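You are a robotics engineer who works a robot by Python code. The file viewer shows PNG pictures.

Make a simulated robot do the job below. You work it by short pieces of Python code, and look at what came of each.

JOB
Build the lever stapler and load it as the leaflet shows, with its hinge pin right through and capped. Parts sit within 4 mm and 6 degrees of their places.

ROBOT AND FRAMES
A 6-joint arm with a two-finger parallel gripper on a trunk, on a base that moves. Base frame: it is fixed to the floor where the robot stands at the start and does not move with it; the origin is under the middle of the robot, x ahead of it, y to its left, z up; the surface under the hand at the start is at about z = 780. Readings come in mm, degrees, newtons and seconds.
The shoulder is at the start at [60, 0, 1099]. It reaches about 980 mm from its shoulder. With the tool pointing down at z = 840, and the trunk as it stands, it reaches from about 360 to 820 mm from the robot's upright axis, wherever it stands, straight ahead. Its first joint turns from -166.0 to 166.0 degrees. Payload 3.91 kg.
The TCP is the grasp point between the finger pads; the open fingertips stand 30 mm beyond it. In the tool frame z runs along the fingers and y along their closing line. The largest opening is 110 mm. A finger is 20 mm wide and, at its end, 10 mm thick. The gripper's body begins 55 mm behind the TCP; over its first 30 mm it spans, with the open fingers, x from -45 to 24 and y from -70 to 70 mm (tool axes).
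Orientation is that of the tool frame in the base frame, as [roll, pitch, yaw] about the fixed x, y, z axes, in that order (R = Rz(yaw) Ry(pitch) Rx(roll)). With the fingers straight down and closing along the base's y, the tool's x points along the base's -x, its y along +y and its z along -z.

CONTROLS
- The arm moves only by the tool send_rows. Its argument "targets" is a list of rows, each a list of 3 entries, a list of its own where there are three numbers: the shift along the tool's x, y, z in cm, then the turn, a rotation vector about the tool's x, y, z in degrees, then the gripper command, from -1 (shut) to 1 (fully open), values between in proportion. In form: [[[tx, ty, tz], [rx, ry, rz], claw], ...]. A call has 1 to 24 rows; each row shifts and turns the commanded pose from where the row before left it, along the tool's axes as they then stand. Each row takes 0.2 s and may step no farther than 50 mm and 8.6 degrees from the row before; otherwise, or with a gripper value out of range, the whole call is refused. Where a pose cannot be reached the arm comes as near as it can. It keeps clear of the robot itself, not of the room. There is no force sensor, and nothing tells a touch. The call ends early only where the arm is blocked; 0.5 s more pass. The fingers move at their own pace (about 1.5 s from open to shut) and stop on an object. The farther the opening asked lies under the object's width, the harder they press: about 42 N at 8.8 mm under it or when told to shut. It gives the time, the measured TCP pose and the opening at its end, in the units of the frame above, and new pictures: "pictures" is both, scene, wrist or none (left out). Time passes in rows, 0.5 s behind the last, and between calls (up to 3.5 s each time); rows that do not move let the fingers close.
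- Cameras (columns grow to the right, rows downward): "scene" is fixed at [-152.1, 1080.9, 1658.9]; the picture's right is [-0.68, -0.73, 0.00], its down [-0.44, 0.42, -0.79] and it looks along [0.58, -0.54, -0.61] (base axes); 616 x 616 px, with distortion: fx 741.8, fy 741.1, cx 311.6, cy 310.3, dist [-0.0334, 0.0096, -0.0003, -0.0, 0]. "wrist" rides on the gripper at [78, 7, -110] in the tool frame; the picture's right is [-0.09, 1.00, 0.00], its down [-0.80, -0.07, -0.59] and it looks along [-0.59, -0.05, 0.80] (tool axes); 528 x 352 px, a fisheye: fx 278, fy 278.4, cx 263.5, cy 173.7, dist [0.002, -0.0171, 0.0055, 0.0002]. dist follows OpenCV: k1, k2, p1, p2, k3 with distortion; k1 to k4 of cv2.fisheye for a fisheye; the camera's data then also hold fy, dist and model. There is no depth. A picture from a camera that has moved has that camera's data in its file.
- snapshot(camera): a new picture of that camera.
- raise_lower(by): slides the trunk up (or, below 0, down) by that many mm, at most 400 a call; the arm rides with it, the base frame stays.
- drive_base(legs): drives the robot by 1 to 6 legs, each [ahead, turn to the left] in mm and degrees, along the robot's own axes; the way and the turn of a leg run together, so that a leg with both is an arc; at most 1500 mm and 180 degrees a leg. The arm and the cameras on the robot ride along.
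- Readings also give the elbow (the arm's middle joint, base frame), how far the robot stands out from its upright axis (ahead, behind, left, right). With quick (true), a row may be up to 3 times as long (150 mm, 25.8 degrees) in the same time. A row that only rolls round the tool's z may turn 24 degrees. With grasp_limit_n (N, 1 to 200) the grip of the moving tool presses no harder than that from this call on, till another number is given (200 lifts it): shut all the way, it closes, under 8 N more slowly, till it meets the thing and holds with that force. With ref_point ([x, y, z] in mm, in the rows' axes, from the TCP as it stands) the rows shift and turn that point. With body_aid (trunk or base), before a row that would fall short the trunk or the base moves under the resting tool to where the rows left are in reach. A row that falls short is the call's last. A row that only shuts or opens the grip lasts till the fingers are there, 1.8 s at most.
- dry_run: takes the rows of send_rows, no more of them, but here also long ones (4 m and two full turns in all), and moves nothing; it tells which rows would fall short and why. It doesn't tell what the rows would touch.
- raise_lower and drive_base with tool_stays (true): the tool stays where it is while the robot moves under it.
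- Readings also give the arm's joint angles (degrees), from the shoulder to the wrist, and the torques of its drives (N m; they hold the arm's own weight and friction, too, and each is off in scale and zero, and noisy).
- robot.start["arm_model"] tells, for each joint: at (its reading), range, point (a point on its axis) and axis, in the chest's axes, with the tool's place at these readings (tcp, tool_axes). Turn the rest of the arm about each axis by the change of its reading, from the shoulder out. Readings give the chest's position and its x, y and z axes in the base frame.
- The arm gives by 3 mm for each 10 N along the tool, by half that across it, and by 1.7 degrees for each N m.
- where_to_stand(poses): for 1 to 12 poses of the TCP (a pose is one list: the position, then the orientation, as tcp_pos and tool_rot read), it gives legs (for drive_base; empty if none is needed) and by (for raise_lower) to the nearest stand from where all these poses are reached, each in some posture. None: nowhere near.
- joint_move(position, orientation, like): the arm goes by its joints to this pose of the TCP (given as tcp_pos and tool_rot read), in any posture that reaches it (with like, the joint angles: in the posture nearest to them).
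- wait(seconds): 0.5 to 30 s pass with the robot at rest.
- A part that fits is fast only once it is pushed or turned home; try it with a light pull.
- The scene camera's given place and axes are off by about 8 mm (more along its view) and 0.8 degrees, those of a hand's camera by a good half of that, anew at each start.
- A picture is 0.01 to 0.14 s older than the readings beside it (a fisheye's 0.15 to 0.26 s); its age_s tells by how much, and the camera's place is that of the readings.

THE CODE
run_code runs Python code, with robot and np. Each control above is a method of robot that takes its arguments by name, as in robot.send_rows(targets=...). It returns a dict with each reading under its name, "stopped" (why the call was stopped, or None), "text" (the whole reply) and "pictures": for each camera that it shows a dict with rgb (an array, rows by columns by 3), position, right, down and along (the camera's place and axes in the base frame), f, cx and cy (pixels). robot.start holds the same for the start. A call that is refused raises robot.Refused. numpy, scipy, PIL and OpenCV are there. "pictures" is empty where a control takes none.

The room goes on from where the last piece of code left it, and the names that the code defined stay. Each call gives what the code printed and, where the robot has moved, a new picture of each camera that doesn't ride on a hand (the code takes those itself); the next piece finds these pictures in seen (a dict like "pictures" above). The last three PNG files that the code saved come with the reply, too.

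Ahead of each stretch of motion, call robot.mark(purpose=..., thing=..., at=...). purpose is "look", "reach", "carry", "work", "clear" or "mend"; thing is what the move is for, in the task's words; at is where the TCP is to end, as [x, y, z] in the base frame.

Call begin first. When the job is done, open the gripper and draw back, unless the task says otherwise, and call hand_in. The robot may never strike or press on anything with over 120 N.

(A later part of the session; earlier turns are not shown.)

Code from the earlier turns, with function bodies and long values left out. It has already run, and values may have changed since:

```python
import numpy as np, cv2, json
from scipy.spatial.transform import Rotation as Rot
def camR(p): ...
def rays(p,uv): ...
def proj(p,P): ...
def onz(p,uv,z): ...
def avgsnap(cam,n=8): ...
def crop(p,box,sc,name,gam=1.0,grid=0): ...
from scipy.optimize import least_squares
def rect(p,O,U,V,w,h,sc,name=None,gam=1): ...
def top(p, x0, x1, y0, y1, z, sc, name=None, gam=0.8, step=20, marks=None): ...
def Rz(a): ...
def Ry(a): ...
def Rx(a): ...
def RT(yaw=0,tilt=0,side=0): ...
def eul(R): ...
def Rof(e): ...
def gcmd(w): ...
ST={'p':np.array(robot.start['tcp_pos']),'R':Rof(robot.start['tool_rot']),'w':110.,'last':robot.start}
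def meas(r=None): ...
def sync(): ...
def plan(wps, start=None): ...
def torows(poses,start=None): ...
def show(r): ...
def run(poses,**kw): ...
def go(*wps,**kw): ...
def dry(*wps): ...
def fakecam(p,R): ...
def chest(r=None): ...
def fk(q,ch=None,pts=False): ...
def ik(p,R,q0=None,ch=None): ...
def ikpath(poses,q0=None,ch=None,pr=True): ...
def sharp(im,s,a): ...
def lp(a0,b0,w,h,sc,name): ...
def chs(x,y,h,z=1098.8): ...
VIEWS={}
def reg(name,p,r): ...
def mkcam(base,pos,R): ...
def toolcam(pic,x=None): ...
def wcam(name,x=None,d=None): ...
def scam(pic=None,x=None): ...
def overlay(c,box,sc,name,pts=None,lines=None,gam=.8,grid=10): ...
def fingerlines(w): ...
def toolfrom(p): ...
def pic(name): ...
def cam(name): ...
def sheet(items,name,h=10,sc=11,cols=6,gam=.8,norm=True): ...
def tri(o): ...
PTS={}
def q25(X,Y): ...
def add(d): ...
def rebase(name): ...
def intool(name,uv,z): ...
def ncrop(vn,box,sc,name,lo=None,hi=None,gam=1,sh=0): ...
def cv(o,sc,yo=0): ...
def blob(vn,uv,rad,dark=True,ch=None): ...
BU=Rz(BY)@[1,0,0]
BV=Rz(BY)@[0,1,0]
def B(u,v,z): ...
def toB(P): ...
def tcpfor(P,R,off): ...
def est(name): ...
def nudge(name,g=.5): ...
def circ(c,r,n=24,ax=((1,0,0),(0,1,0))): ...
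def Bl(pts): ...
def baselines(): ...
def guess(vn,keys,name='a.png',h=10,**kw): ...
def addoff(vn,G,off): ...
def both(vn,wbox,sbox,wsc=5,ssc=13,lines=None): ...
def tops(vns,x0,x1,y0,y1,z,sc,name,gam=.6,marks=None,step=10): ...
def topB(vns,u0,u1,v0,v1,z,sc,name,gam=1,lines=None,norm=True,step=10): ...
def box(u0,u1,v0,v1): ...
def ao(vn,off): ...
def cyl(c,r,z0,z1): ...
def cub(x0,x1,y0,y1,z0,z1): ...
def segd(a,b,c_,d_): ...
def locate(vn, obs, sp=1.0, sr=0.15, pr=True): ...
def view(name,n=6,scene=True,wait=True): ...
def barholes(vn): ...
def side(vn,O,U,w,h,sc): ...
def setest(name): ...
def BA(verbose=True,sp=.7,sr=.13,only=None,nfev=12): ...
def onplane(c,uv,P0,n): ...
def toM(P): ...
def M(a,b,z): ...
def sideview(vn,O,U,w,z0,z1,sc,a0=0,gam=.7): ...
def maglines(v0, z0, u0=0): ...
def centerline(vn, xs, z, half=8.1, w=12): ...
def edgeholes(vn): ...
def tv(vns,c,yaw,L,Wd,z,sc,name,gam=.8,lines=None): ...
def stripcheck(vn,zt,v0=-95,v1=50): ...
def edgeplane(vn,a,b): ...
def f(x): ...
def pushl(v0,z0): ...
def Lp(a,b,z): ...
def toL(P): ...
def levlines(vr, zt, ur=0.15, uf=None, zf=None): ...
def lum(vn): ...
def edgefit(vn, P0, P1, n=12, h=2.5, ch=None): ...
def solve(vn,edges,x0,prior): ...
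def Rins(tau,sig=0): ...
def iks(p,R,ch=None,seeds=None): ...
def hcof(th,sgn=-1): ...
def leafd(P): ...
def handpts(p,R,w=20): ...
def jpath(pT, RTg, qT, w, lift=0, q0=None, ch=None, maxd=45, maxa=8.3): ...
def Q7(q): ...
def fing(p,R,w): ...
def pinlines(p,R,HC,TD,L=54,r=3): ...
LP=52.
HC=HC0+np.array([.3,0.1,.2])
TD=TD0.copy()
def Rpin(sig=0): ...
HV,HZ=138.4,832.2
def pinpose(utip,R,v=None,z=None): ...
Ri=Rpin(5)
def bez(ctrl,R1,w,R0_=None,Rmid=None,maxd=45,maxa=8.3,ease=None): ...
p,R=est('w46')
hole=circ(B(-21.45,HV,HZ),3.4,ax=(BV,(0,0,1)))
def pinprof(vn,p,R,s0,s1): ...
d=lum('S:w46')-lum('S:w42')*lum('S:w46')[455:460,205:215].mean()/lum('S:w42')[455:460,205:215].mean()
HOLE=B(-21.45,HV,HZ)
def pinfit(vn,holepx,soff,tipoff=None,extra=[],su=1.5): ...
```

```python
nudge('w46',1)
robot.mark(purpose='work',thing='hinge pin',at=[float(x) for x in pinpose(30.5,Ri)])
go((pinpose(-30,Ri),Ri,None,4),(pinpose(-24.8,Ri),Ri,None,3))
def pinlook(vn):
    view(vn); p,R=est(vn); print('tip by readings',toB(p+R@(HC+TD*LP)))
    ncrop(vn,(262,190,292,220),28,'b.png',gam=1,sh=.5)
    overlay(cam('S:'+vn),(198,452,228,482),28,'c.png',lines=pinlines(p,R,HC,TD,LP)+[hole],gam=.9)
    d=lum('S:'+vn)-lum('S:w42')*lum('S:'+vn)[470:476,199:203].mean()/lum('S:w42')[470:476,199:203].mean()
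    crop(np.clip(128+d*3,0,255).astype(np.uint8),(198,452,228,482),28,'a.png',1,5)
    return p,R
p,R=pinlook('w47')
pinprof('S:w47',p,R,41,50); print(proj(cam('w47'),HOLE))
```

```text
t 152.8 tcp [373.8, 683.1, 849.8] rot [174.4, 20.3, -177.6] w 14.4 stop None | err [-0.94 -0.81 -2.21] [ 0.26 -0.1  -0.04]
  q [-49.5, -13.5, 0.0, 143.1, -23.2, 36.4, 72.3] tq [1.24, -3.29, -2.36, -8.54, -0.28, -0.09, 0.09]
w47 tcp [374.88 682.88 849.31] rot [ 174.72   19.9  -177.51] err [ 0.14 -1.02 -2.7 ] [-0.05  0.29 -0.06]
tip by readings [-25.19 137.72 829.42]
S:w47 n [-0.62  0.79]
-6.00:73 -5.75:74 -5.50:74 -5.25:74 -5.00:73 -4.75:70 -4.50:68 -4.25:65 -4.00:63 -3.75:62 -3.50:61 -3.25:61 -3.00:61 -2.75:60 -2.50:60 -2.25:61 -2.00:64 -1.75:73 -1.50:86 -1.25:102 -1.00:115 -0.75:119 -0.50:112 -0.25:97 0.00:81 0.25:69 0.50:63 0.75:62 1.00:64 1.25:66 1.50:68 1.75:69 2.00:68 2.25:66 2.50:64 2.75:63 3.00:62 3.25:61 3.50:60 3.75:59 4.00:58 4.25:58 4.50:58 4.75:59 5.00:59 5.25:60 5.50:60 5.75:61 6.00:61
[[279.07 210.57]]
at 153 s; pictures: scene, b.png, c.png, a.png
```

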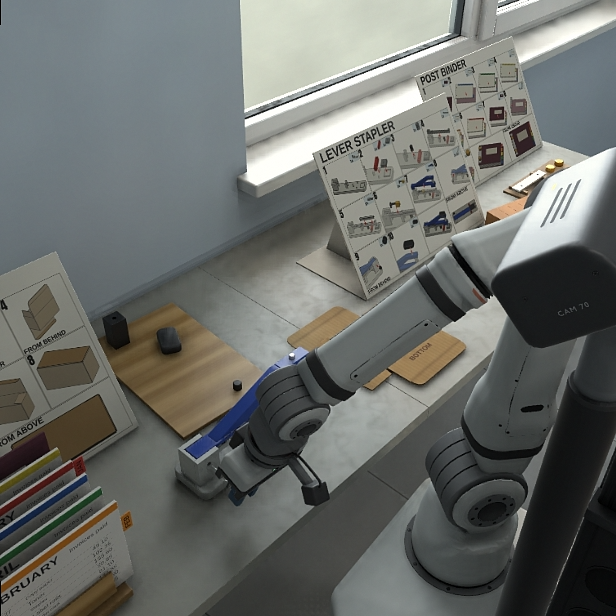

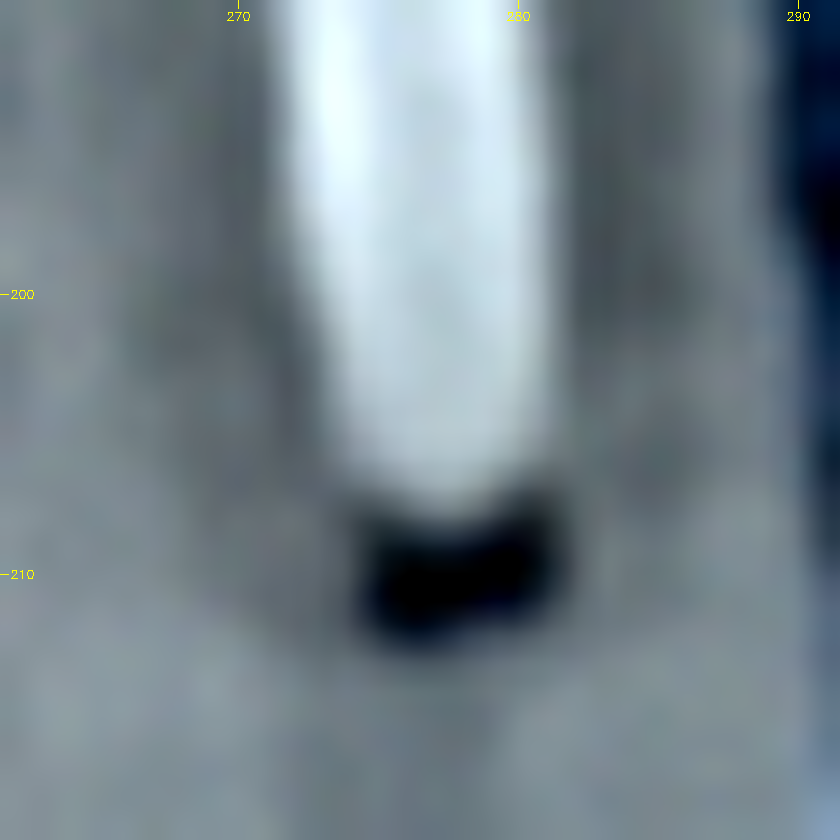

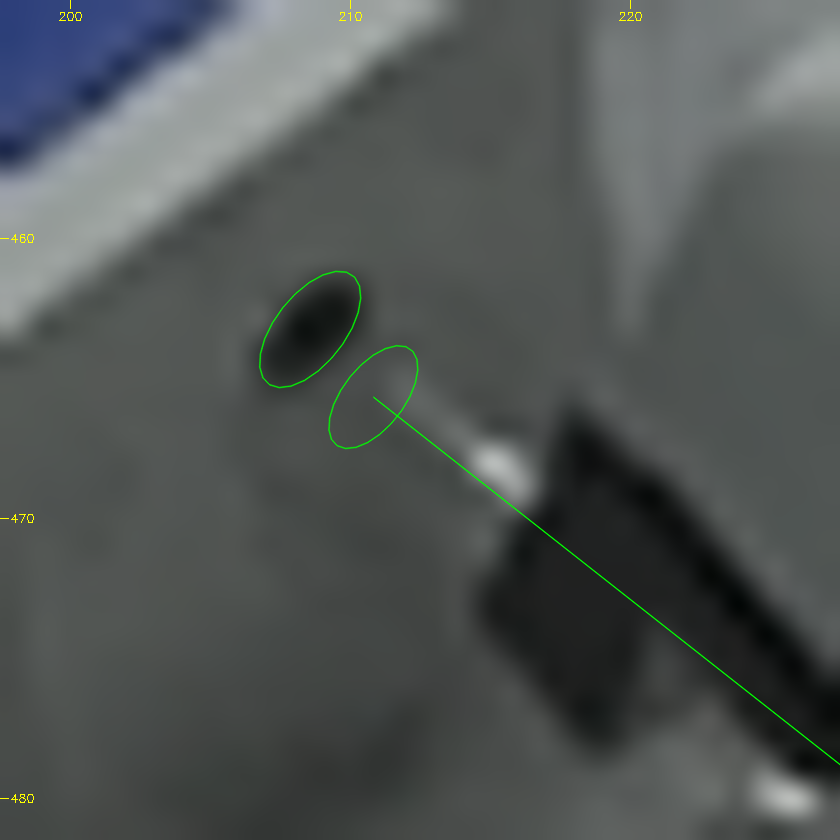

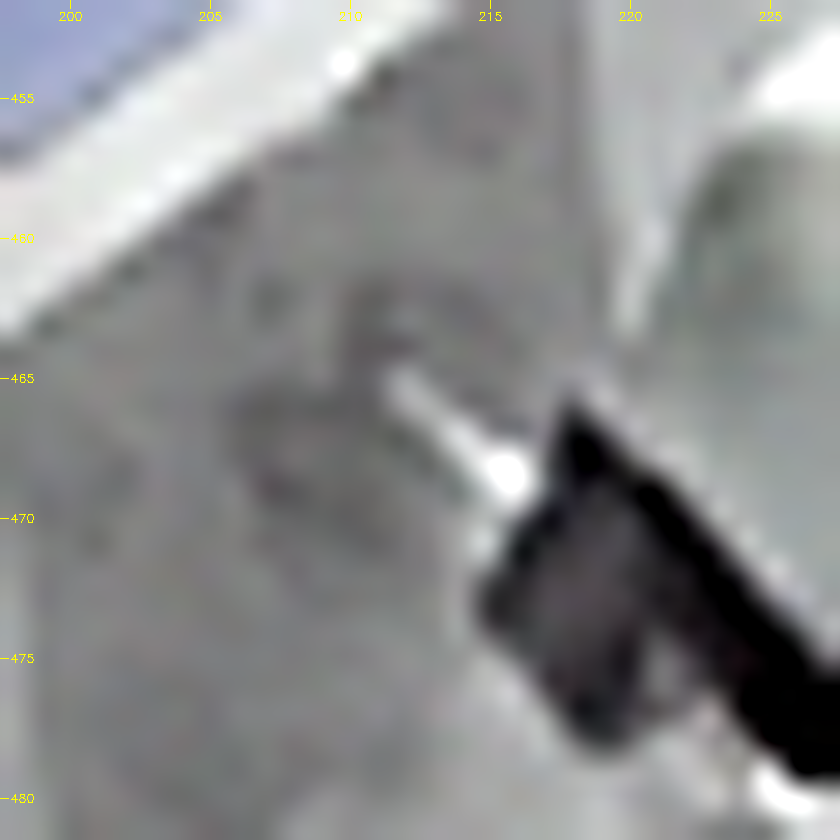

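```python
pinfit('w47',np.array([277.85,208.7]),.45,None)
p,R=est('w47'); print(proj(cam('S:w47'),p+R@(HC+TD*LP)))
# movement of the gripper's dark block between the two scene pictures
def track(v0,v1,c0,c1,h=6):
    a=lum(v0).mean(2); b=lum(v1).mean(2)
    def patch(g,c): return cv2.getRectSubPix(g,(2*h+1,2*h+1),(float(c[0]),float(c[1])))
    A=patch(a,c0); A=(A-A.mean())/A.std()
    def f(c): Bm=patch(b,c); return ((Bm-Bm.mean())/Bm.std()-A).ravel()
    return least_squares(f,np.array(c1,float),diff_step=None,x_scale=1,method='lm',jac=lambda c:np.stack([(f(c+[.3,0])-f(c-[.3,0]))/.6,(f(c+[0,.3])-f(c-[0,.3]))/.6],1)).x
c0=np.array([226,474.]); c1=track('S:w46','S:w47',c0,c0+[-5,-3],5); print(c1-c0)
p6,R6=est('w46'); Q=np.array([-10,50,-55.])
print(proj(cam('S:w46'),p6+R6@Q),proj(cam('S:w47'),p+R@Q)-proj(cam('S:w46'),p6+R6@Q))
ncrop('w47',(268,200,288,216),45,'b.png',gam=1.0,sh=0,hi=135)
print(np.round(lum('w47').mean(2)[204:216,271:285]).astype(int))
print(np.round(lum('w46').mean(2)[204:218,269:283]).astype(int))
```

```text
w47 d [ 2.07  1.03  0.58  0.01 -0.03  0.  ] res [-0.4  0.5 -0.7]
 tip [-23.03 138.59 830.05] head [-75.03 138.56 830.25] chain tip [-24.8 138.4 832.2]
[[209.33 464.93]]
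[-5.09 -3.22]
[[229.42 482.04]] [[-6.18 -4.16]]
[[ 76  74  84  99 108 111 112 112 112 105  94  82  78  79]
 [ 75  74  81  94 103 109 111 111 109 101  90  81  79  77]
 [ 75  75  79  88  95 102 105 105  99  91  82  79  77  76]
 [ 76  76  76  77  81  88  94  93  84  72  69  74  77  76]
 [ 78  78  75  69  64  68  74  72  64  55  57  70  77  78]
 [ 79  77  75  67  53  49  50  49  43  41  52  68  79  81]
 [ 79  77  74  66  48  35  31  31  31  37  51  68  80  81]
 [ 79  77  73  64  47  33  32  36  42  47  59  72  80  82]
 [ 82  78  74  68  56  47  48  55  60  64  72  78  82  84]
 [ 86  82  78  76  71  66  65  69  74  78  81  84  86  88]
 [ 89  86  82  82  79  77  76  77  80  83  86  89  89  90]
 [ 90  87  84  83  82  80  79  79  82  87  90  91  90  90]]
[[ 91  90  87  88 102 120 130 131 131 132 134 133 115  94]
 [ 90  90  87  87  99 117 129 132 132 132 134 129 112  94]
 [ 90  89  86  86  94 109 122 129 131 130 129 121 105  92]
 [ 92  89  87  84  85  92 104 115 121 120 116 106  98  92]
 [ 93  91  87  79  72  69  75  89  97  98  96  91  90  91]
 [ 94  92  84  71  59  51  53  62  69  73  76  81  87  91]
 [ 95  91  81  65  52  44  43  49  56  62  68  78  86  91]
 [ 97  93  80  64  49  40  38  42  49  57  67  78  86  90]
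 [ 99  96  84  65  46  36  34  38  46  56  66  79  87  91]
 [101 100  91  73  54  42  41  46  54  64  72  82  89  92]
 [100 100  97  86  72  61  60  64  69  76  83  88  92  96]
 [ 99 101 100  94  86  79  77  79  82  86  89  92  95  97]
 [ 99 101 100  96  91  88  87  86  87  89  91  93  96  98]
 [ 99 100  99  95  92  90  89  88  89  89  91  93  96  97]]
at 153 s; pictures: b.png
```

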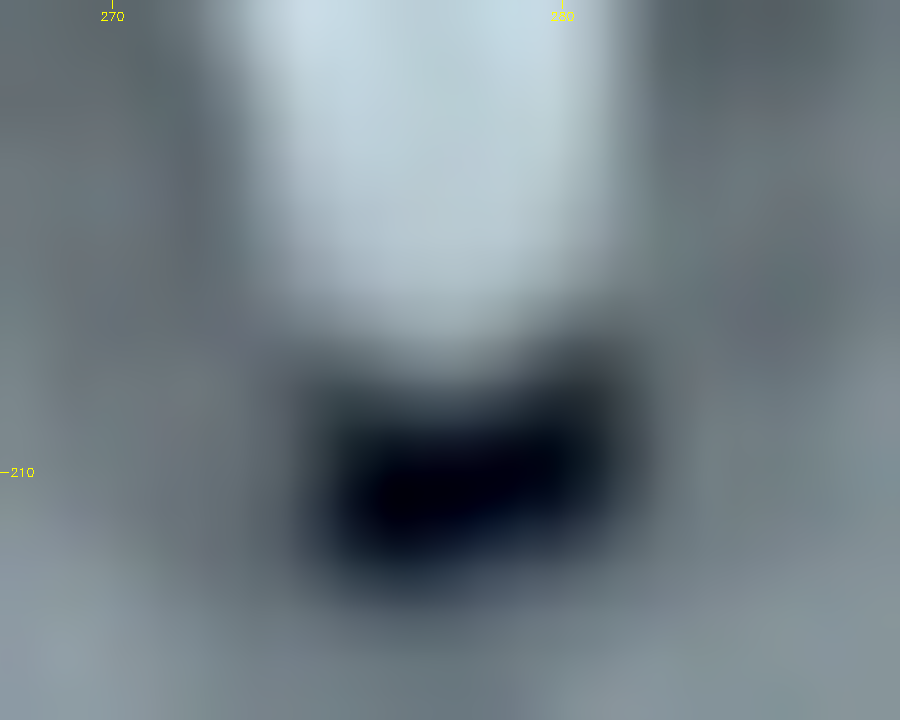

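```python
P0={}
for vn in('w46','w47'): VIEWS[vn]['d']=np.zeros(6); P0[vn]=est(vn)
Rm=Rot.from_matrix([P0['w46'][1],P0['w47'][1]]).mean().as_matrix()
def line0(vn,soff):
    p0,R_=P0[vn]; a,b=proj(cam('S:'+vn),p0+np.array([HC+TD*41,HC+TD*50])@R_.T); t=(b-a)/np.linalg.norm(b-a); n=np.array([t[1],-t[0]]); return (a+b)/2+n*soff,t,n
L6=line0('w46',0.); L7=line0('w47',.47); scn=cam('S:w46'); tc=toolcam(pic('w46'))
def camat(p,R): return mkcam(pic('w46'),p+R@tc['position'],R@camR(tc))
def f(x):
    p6=P0['w46'][0]+x[:3]; p7=P0['w47'][0]+x[3:6]; r=[]
    r+=list((proj(camat(p6,Rm),HOLE)[0]-[275.6,210.2]-x[6:8])/.15); r+=list((proj(camat(p7,Rm),HOLE)[0]-[278.0,208.75]-x[6:8])/.15)
    q6=proj(scn,p6+Rm@(HC+TD*45.5))[0]; q7=proj(scn,p7+Rm@(HC+TD*45.5))[0]
    r+=[(q6-L6[0])@L6[2]/.15,(q7-L7[0])@L7[2]/.25,((q6-L6[0])@L6[1]+.2)/.5]
    r+=list((proj(scn,p7+Rm@Q)[0]-proj(scn,p6+Rm@Q)[0]-(c1-c0))/.12)
    r+=list((x[3:6]-x[:3])/.8)+list(x[:3]/1.5)+list(x[6:8]/.25); return np.array(r)
s=least_squares(f,np.zeros(8)); print(s.x,s.fun.round(1)); C=np.linalg.inv(s.jac.T@s.jac); print(np.sqrt(np.diag(C)))
for vn,d in(('w46',s.x[:3]),('w47',s.x[3:6])):
    print(vn,'tip',toB(P0[vn][0]+d+Rm@(HC+TD*LP)),'head',toB(P0[vn][0]+d+Rm@HC))
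    VIEWS[vn]['d']=np.r_[d,np.degrees(Rot.from_matrix(Rm@P0[vn][1].T).as_rotvec())]
```

```text
[ 0.1   1.05  2.66  0.69  1.01  0.74 -0.18  0.38] [ 0.6  0.5 -1.   0.4 -1.1 -0.7  2.5  0.7 -1.   0.7 -0.1 -2.4  0.1  0.7  1.8 -0.7  1.5]
[0.7  0.17 0.38 0.73 0.17 0.39 0.22 0.22]
w46 tip [-35.73 140.34 834.91] head [-87.73 140.36 834.98]
w47 tip [-24.36 138.67 830.39] head [-76.36 138.69 830.46]
at 153 s; pictures: none, as the robot has not moved
```

```python
nudge('w47',1)
ST['p']=ST['p']+[0,0,.2]
go((pinpose(-23.5,Ri),Ri,None,3),(pinpose(-20,Ri),Ri,None,1.8))
p,R=pinlook('w48')
print(proj(cam('w48'),HOLE))
c2=track('S:w46','S:w48',c0,c1+[-2,-2.5],5); print(c2-c0)
print(np.round(lum('w48').mean(2)[199:214,270:285]).astype(int))
```

```text
t 154.2 tcp [378.8, 683.9, 852.4] rot [174.8, 20.0, -177.3] w 14.4 stop None | err [-0.72 -0.38  0.39] [-0.13  0.19  0.12]
  q [-48.4, -13.0, 0.0, 142.2, -22.2, 36.9, 70.4] tq [0.95, -4.09, -2.36, -8.28, -0.36, 0.11, 0.07]
w48 tcp [379.71 683.02 852.38] rot [ 174.67   19.78 -177.47] err [ 0.18 -1.26  0.37] [-0.02  0.41 -0.01]
tip by readings [-20.55 137.61 832.24]
[[278.45 204.72]]
[-7.79 -6.82]
[[ 65  66  75  89 101 106 105 104 104 104  97  79  60  54  55]
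 [ 64  64  69  83  98 104 104 102 102 102  96  79  60  54  55]
 [ 65  63  66  77  93 101 103 102  99  98  93  79  63  57  58]
 [ 65  63  61  70  88  97 101  99  96  94  89  81  71  62  60]
 [ 66  63  59  65  82  93  97  95  93  88  85  83  78  67  62]
 [ 66  64  59  63  77  88  92  91  88  83  79  81  79  69  63]
 [ 67  65  62  65  74  81  86  85  81  76  71  73  74  68  65]
 [ 68  65  63  65  71  76  79  78  73  69  64  67  69  67  65]
 [ 71  67  65  64  66  69  72  72  68  64  62  65  69  68  67]
 [ 72  69  66  64  63  66  68  69  67  64  64  67  70  71  70]
 [ 74  70  67  64  63  64  67  68  68  67  66  69  72  72  72]
 [ 75  71  67  65  64  66  68  70  71  70  68  71  73  74  74]
 [ 78  73  69  67  67  68  70  70  71  71  70  72  76  76  76]
 [ 81  76  72  70  70  70  71  71  72  74  75  77  79  80  80]
 [ 84  80  76  74  74  74  74  73  75  78  81  83  83  84  84]]
at 155 s; pictures: scene, b.png, c.png, a.png
```

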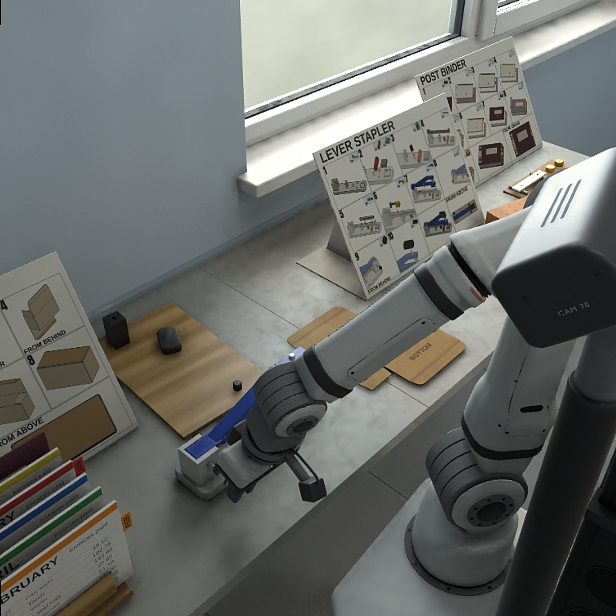

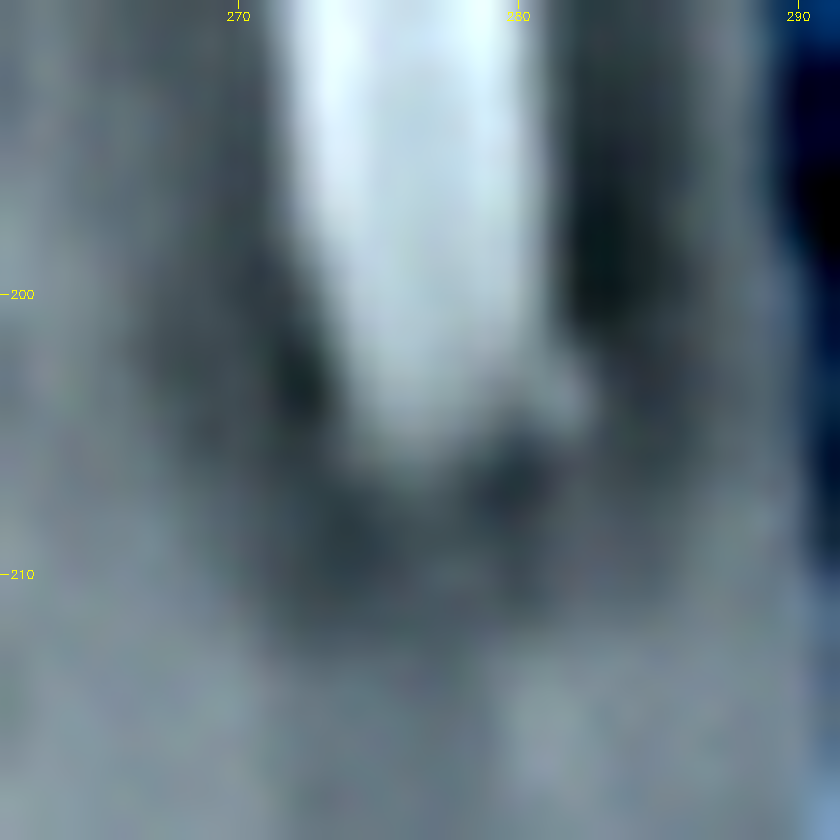

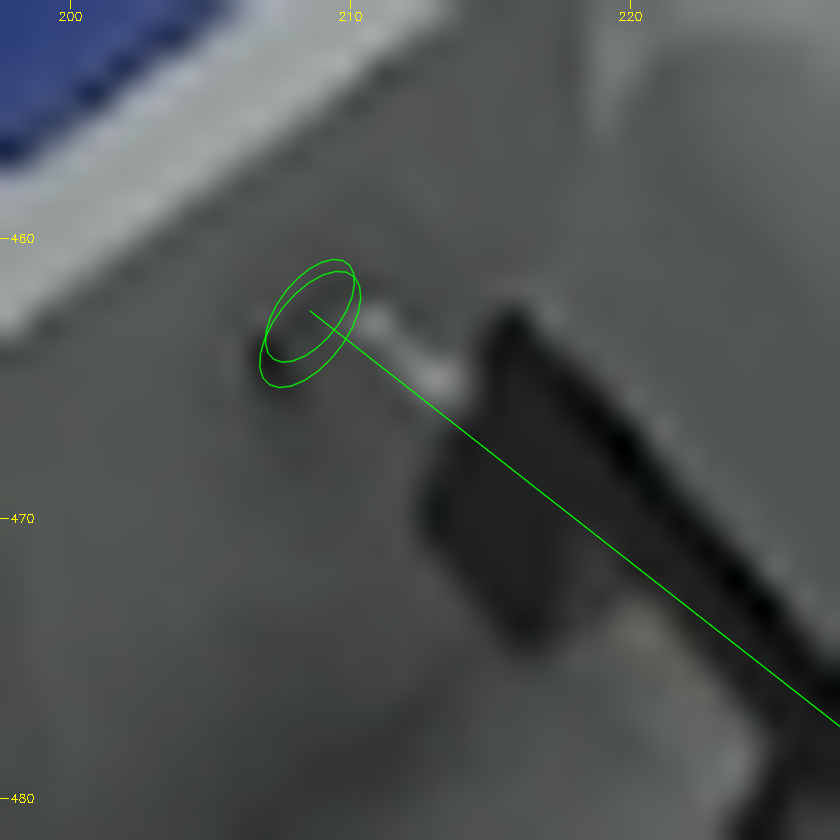

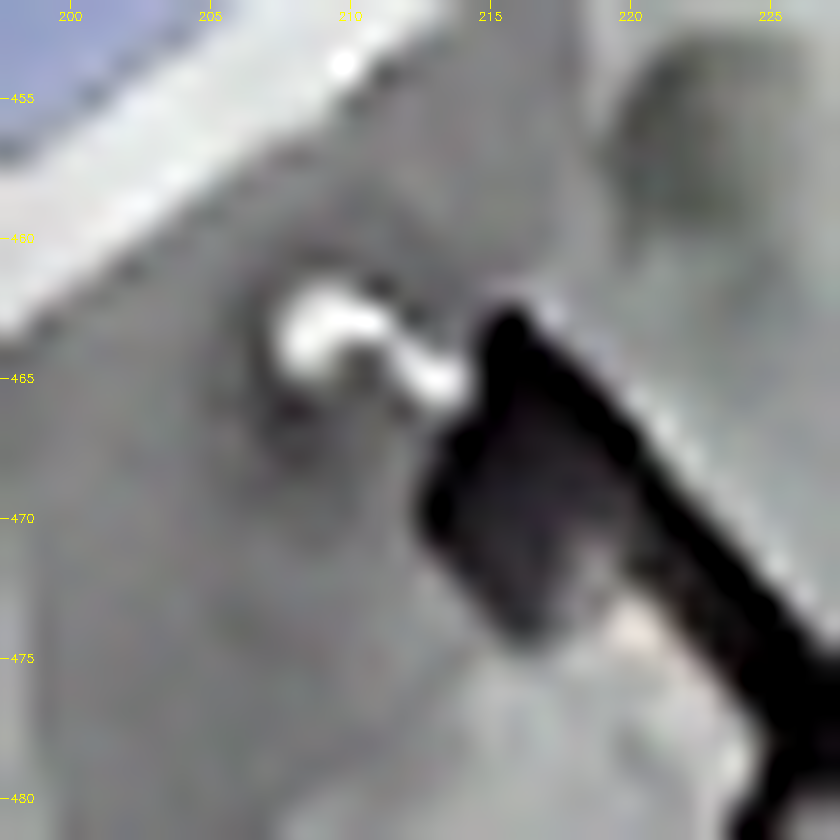

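```python
def basemove(vn):
    out=[]
    for c in[(181,451),(197,487),(318,402),(292,413)]:
        c=np.array(c,float); out.append((track('S:w42','S:'+vn,c,c,6)-c).round(2))
    print('base shift px',out)
def pinstat(vn,cg):
    view(vn); p,R=est(vn); print('tip by readings',toB(p+R@(HC+TD*LP)),'chain',toB(ST['p']+ST['R']@(HC+TD*LP)))
    c=track('S:w46','S:'+vn,c0,cg,5); print('gripper px',c-c0); basemove(vn)
    ncrop(vn,(245,135,305,225),12,'b.png',gam=1,sh=.5)
    ncrop('S:'+vn,(172,425,252,505),12,'c.png',gam=.8,sh=.3)
    return c
go((pinpose(-8,Ri,HV+.5),Ri,None,2))
c3=pinstat('w49',c2+[-6,-5])
```

```text
t 156.3 tcp [391.5, 685.2, 851.6] rot [174.7, 20.4, -177.4] w 14.4 stop None | err [ 0.05 -0.52 -0.41] [-0.02 -0.21  0.05]
  q [-46.6, -11.9, 0.0, 141.5, -22.5, 35.8, 69.0] tq [0.76, -4.01, -2.33, -8.28, -0.43, 0.08, 0.18]
w49 tcp [391.78 683.25 851.75] rot [ 174.72   20.28 -177.48] err [ 0.34 -2.48 -0.26] [-0.04 -0.09 -0.04]
tip by readings [ -7.93 137.37 832.  ] chain [ -8.  138.9 832.2]
gripper px [-13.59 -10.86]
base shift px [array([-0.02, -0.03]), array([-0.38,  0.03]), array([0.28, 1.53]), array([-1.  , -0.84])]
at 157 s; pictures: scene, b.png, c.png
```

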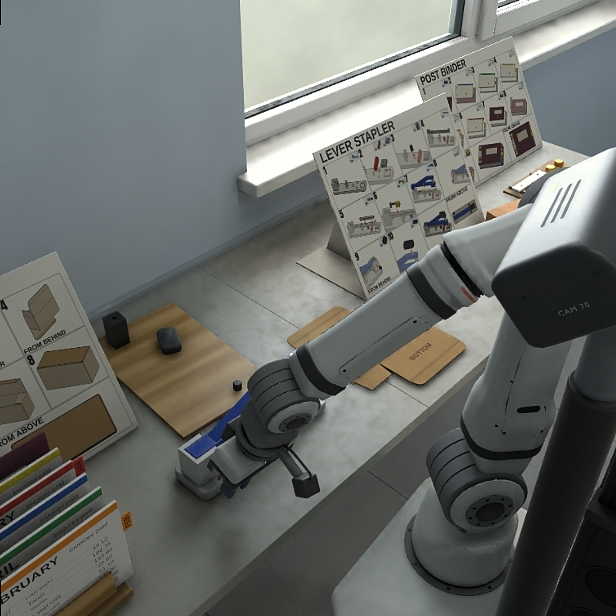

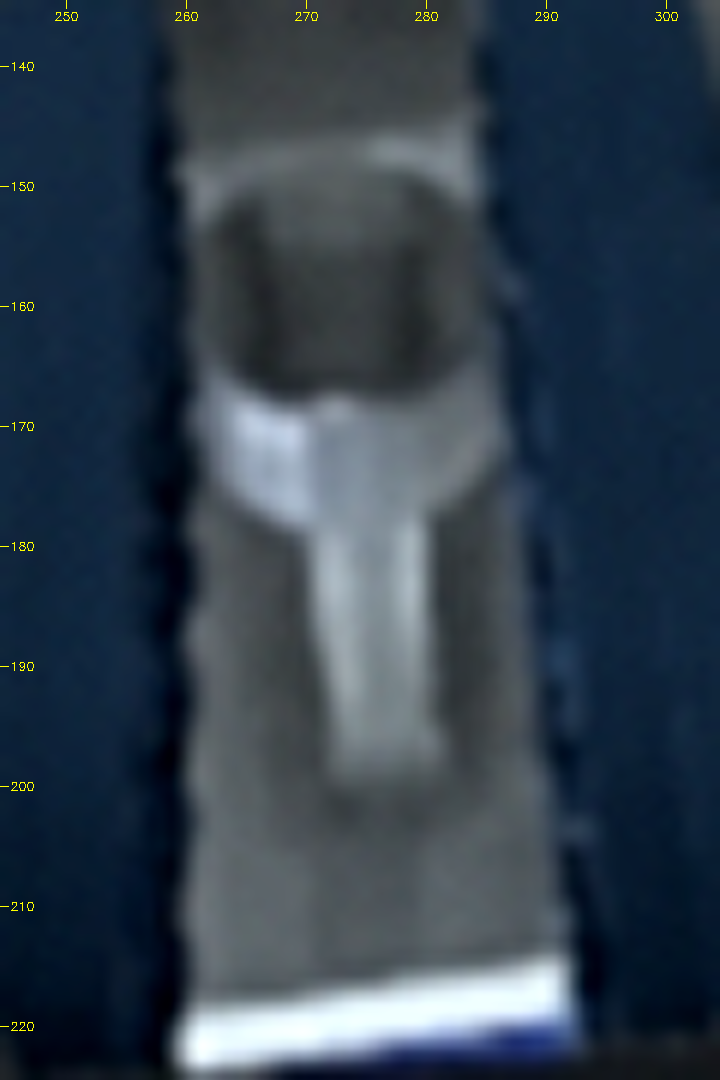

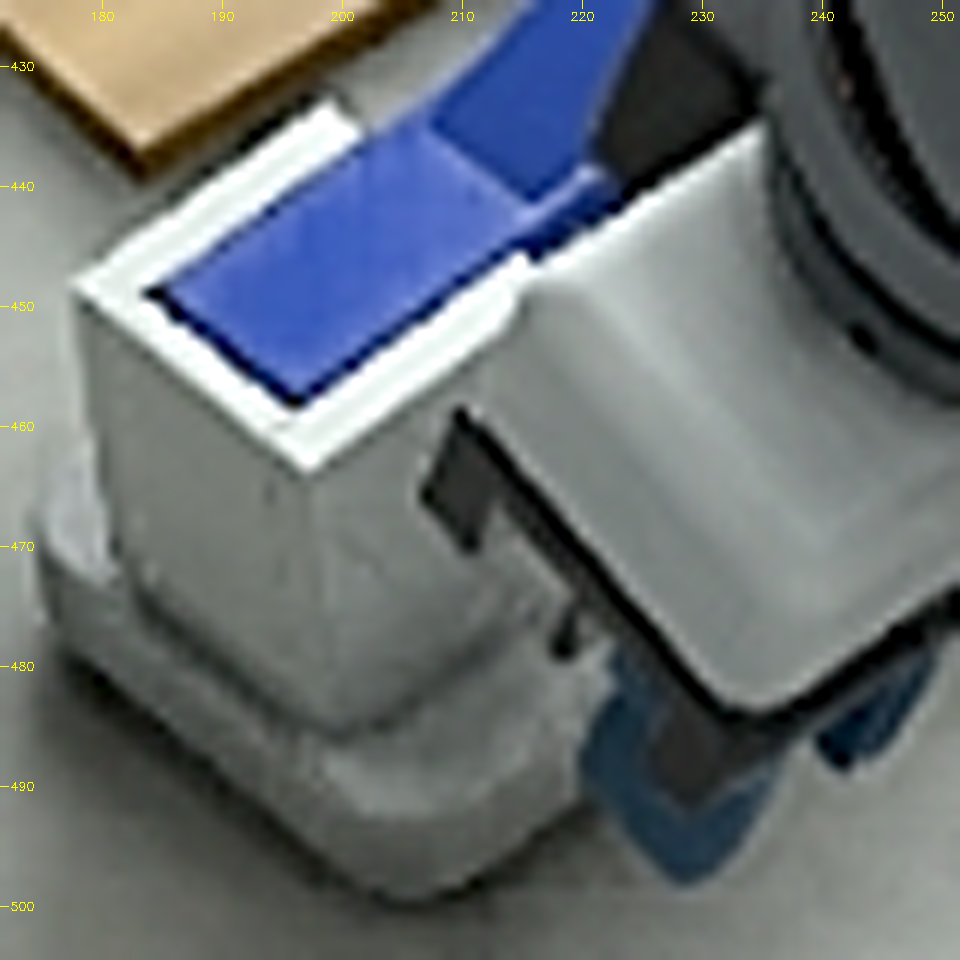

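```python
go((pinpose(4,Ri,HV+.5),Ri,None,3),(pinpose(17,Ri,HV+.5),Ri,None,2))
c4=pinstat('w50',c3+[-12,-10])
```

```text
t 159.4 tcp [415.8, 687.2, 850.9] rot [174.8, 20.2, -177.4] w 14.4 stop None | err [-0.57 -0.48 -1.11] [-0.12 -0.01  0.02]
  q [-42.6, -9.4, 0.0, 139.2, -20.9, 34.6, 64.0] tq [0.93, -6.29, -2.62, -10.15, -0.68, -0.37, 0.12]
w50 tcp [416.   686.63 852.09] rot [ 174.8    20.15 -177.36] err [-0.37 -1.05  0.08] [-0.12  0.04  0.06]
tip by readings [ 16.51 138.18 831.66] chain [ 17.  138.9 832.2]
gripper px [-27.1  -21.38]
base shift px [array([-0.03, -0.04]), array([-0.49,  0.48]), array([ 0.04, -0.  ]), array([ 0.37, -0.23])]
at 160 s; pictures: scene, b.png, c.png
```

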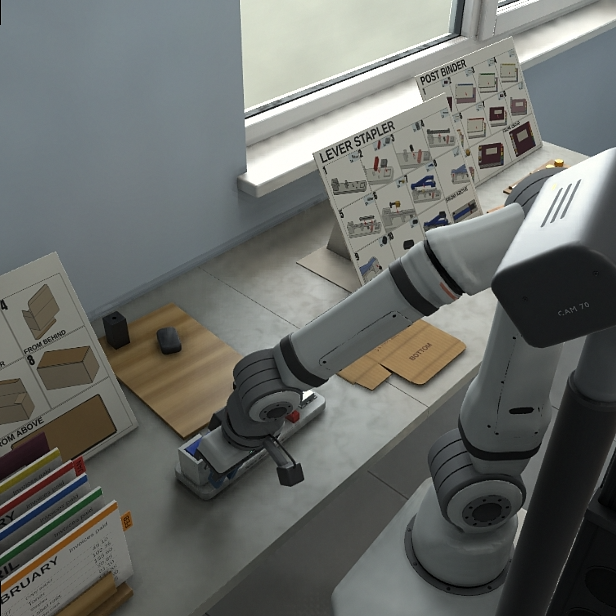

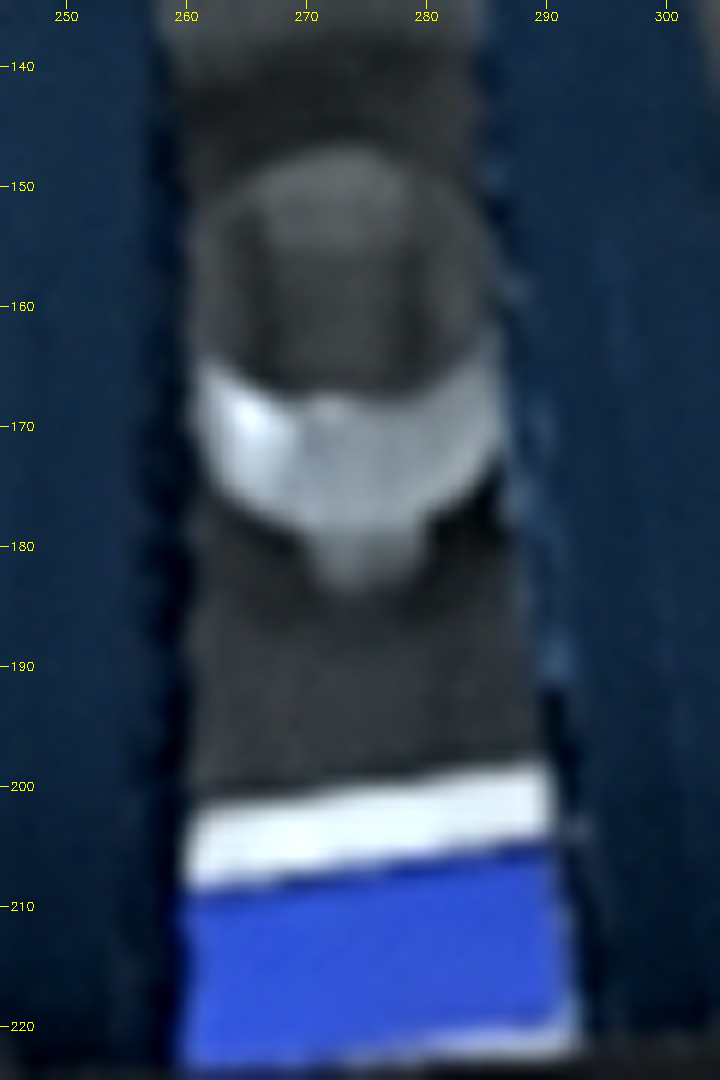

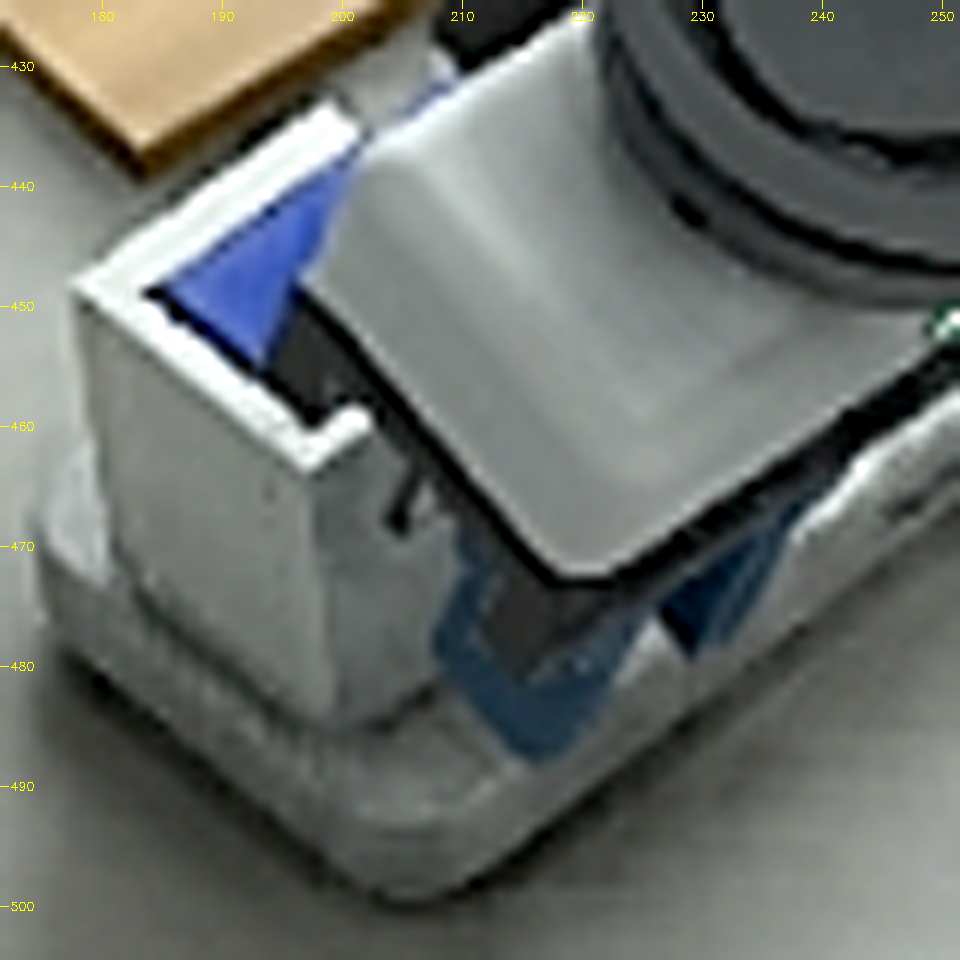

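```python
go((pinpose(27,Ri,HV+.5,HZ-.3),Ri,None,2.6),(pinpose(32,Ri,HV+.5,HZ-.3),Ri,None,1.3))
c5=pinstat('w51',c4+[-8,-6])
p,R=est('w51')
overlay(cam('w51'),(245,135,305,225),12,'a.png',lines=[Bl([(u,128,847.2),(u,149,847.2)]) for u in(-21.45,-13.25,13.55,21.75)]+pinlines(p,R,HC,TD,LP)[:2],gam=.7)
```

```text
t 161.9 tcp [431.0, 688.4, 850.5] rot [175.0, 20.3, -177.4] w 14.4 stop None | err [-0.32 -0.46 -1.21] [-0.3  -0.12 -0.05]
  q [-40.5, -7.9, 0.0, 137.9, -20.3, 33.9, 61.6] tq [1.69, -7.06, -2.39, -10.5, -0.63, -0.51, 0.09]
w51 tcp [431.16 686.92 851.24] rot [ 174.81   20.18 -177.56] err [-0.16 -1.94 -0.47] [-0.13  0.01 -0.14]
tip by readings [ 31.68 137.52 831.1 ] chain [ 32.  138.9 831.9]
gripper px [-34.08 -26.95]
base shift px [array([-0.08, -0.11]), array([-0.51,  0.58]), array([0.02, 0.01]), array([0.01, 0.06])]
at 162 s; pictures: scene, b.png, c.png, a.png
```

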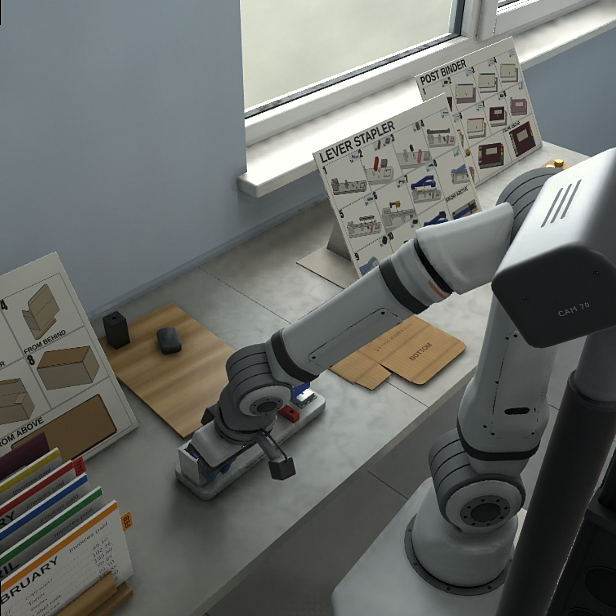

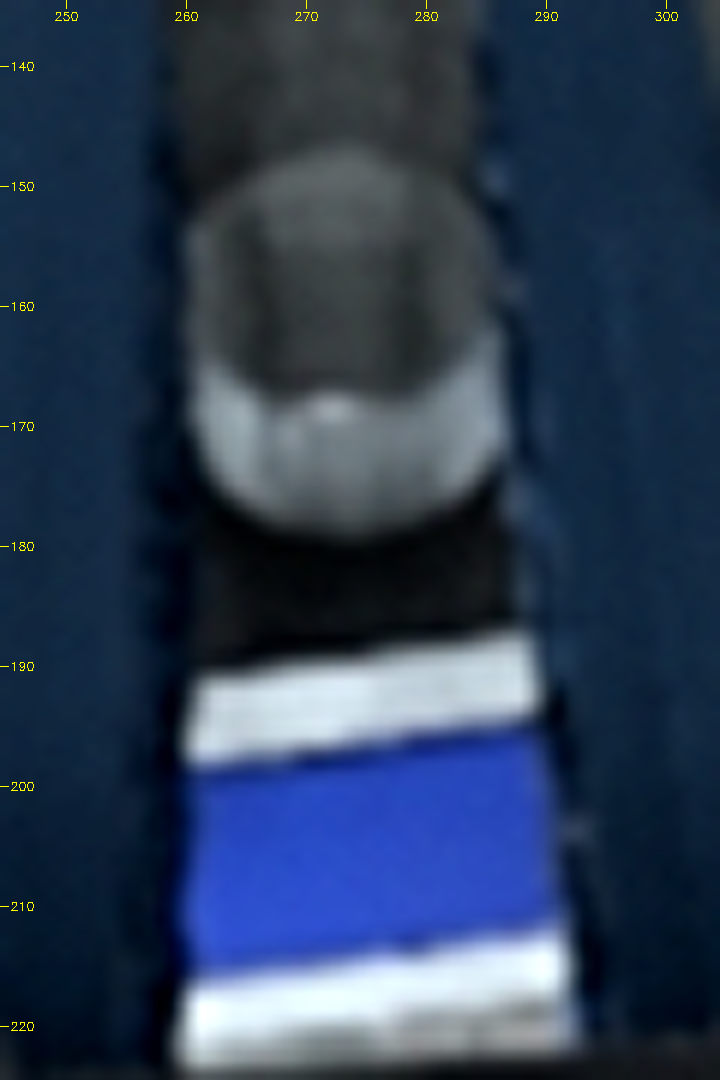

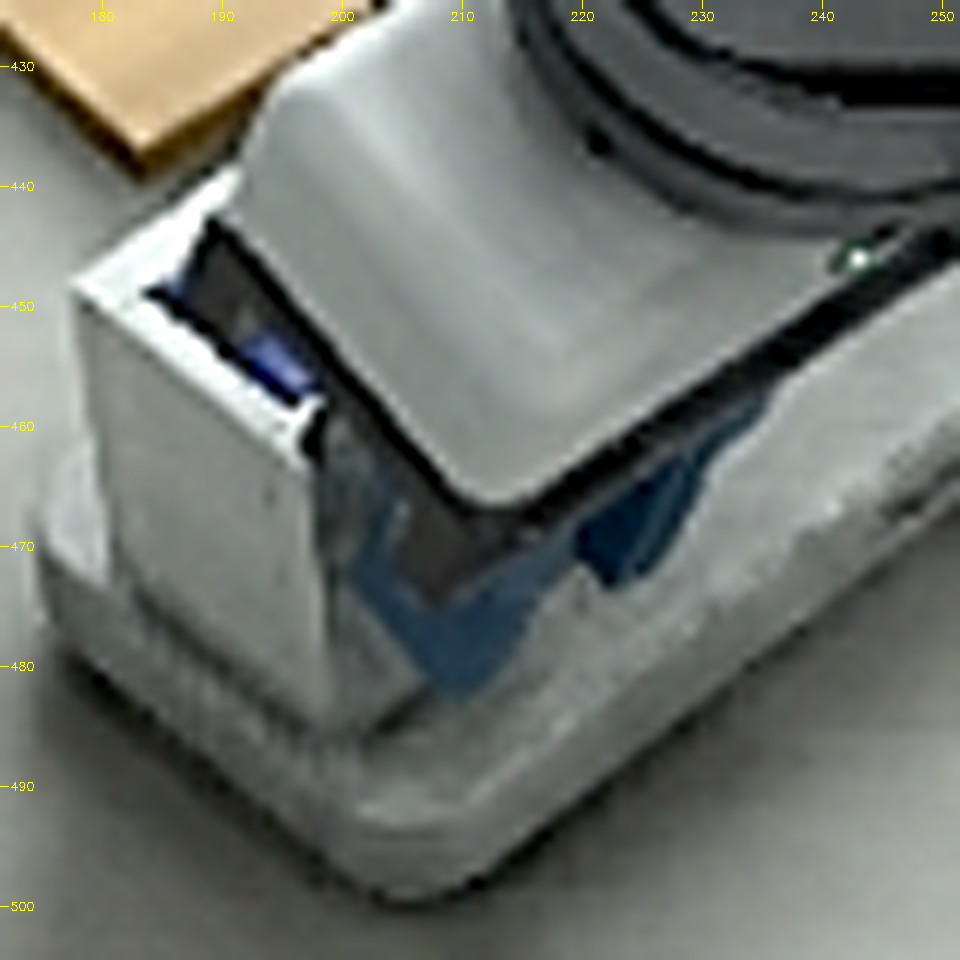

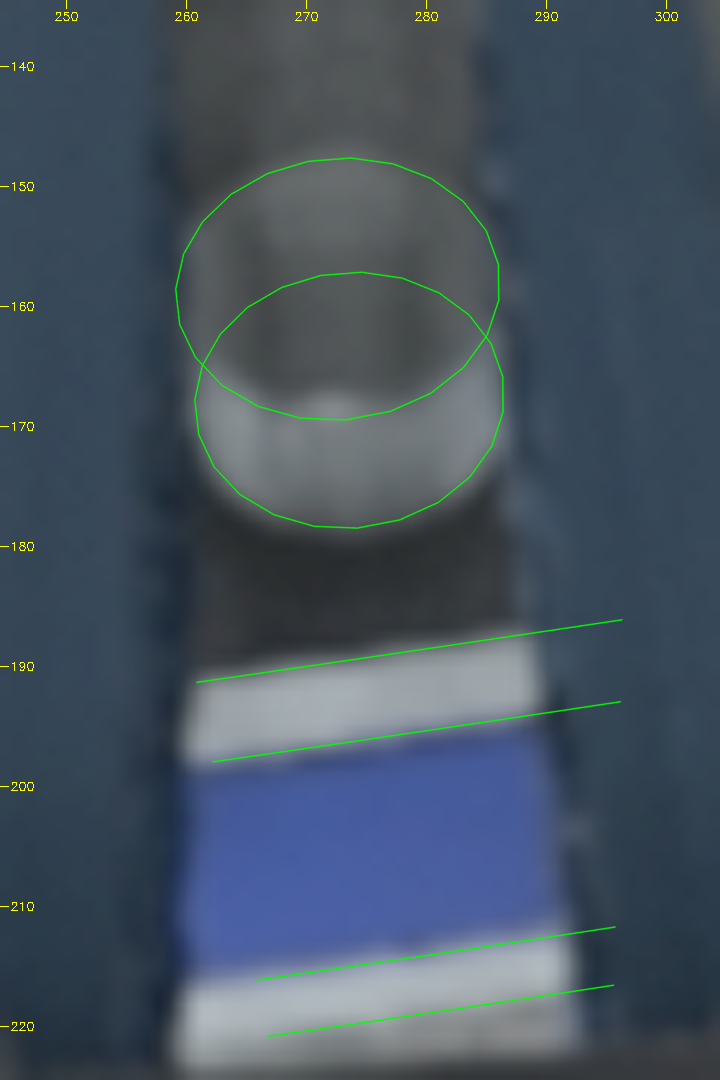

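```python
go((pinpose(34,Ri,HV+.5,HZ-.3),Ri,None,1))
c6=pinstat('w52',c5+[-1,-1])
for vn in('w50','w51','w52'):
    g=lum(vn).mean(2)[180:222,272:279].mean(1); print(vn,np.round(g).astype(int))
print(ST['last']['joint torques'])
```

```text
t 163.0 tcp [430.5, 688.1, 852.0] rot [175.0, 20.1, -177.4] w 14.4 stop None | err [-2.82 -0.92  0.29] [-0.31  0.08 -0.05]
  q [-40.3, -7.7, 0.0, 137.7, -20.0, 33.9, 61.2] tq [1.64, -7.27, -2.35, -10.76, -0.74, -0.6, 0.09]
w52 tcp [430.62 687.27 851.12] rot [ 174.91   20.07 -177.49] err [-2.7  -1.75 -0.59] [-0.23  0.12 -0.1 ]
tip by readings [ 31.15 137.6  831.54] chain [ 34.  138.9 831.9]
gripper px [-34.81 -27.24]
base shift px [array([-0.7 , -0.52]), array([-0.65,  0.34]), array([-0.02,  0.04]), array([-0.3 ,  0.01])]
w50 [ 79  73  66  57  48  43  43  44  45  47  50  51  51  51  50  50  50  50  49  55  86 127 149 156 157 149 121  89  76  79  82  83  83  83  83  84  84  84  84
  84  84  85]
w51 [ 26  22  23  24  25  27  28  29  37  65 105 134 142 142 140 129 104  74  63  71  75  75  76  76  77  79  79  80  80  81  81  82  81  82  98 128 149 157 156
 145 123 104]
w52 [ 27  22  23  24  25  27  28  29  34  61 103 135 144 143 141 132 109  77  64  72  76  77  78  79  80  81  82  83  83  84  84  84  83  84  98 126 150 162 162
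 151 126 104]
[1.65, -7.11, -2.45, -10.46, -0.81, -0.64, 0.1]
at 164 s; pictures: scene, b.png, c.png
```

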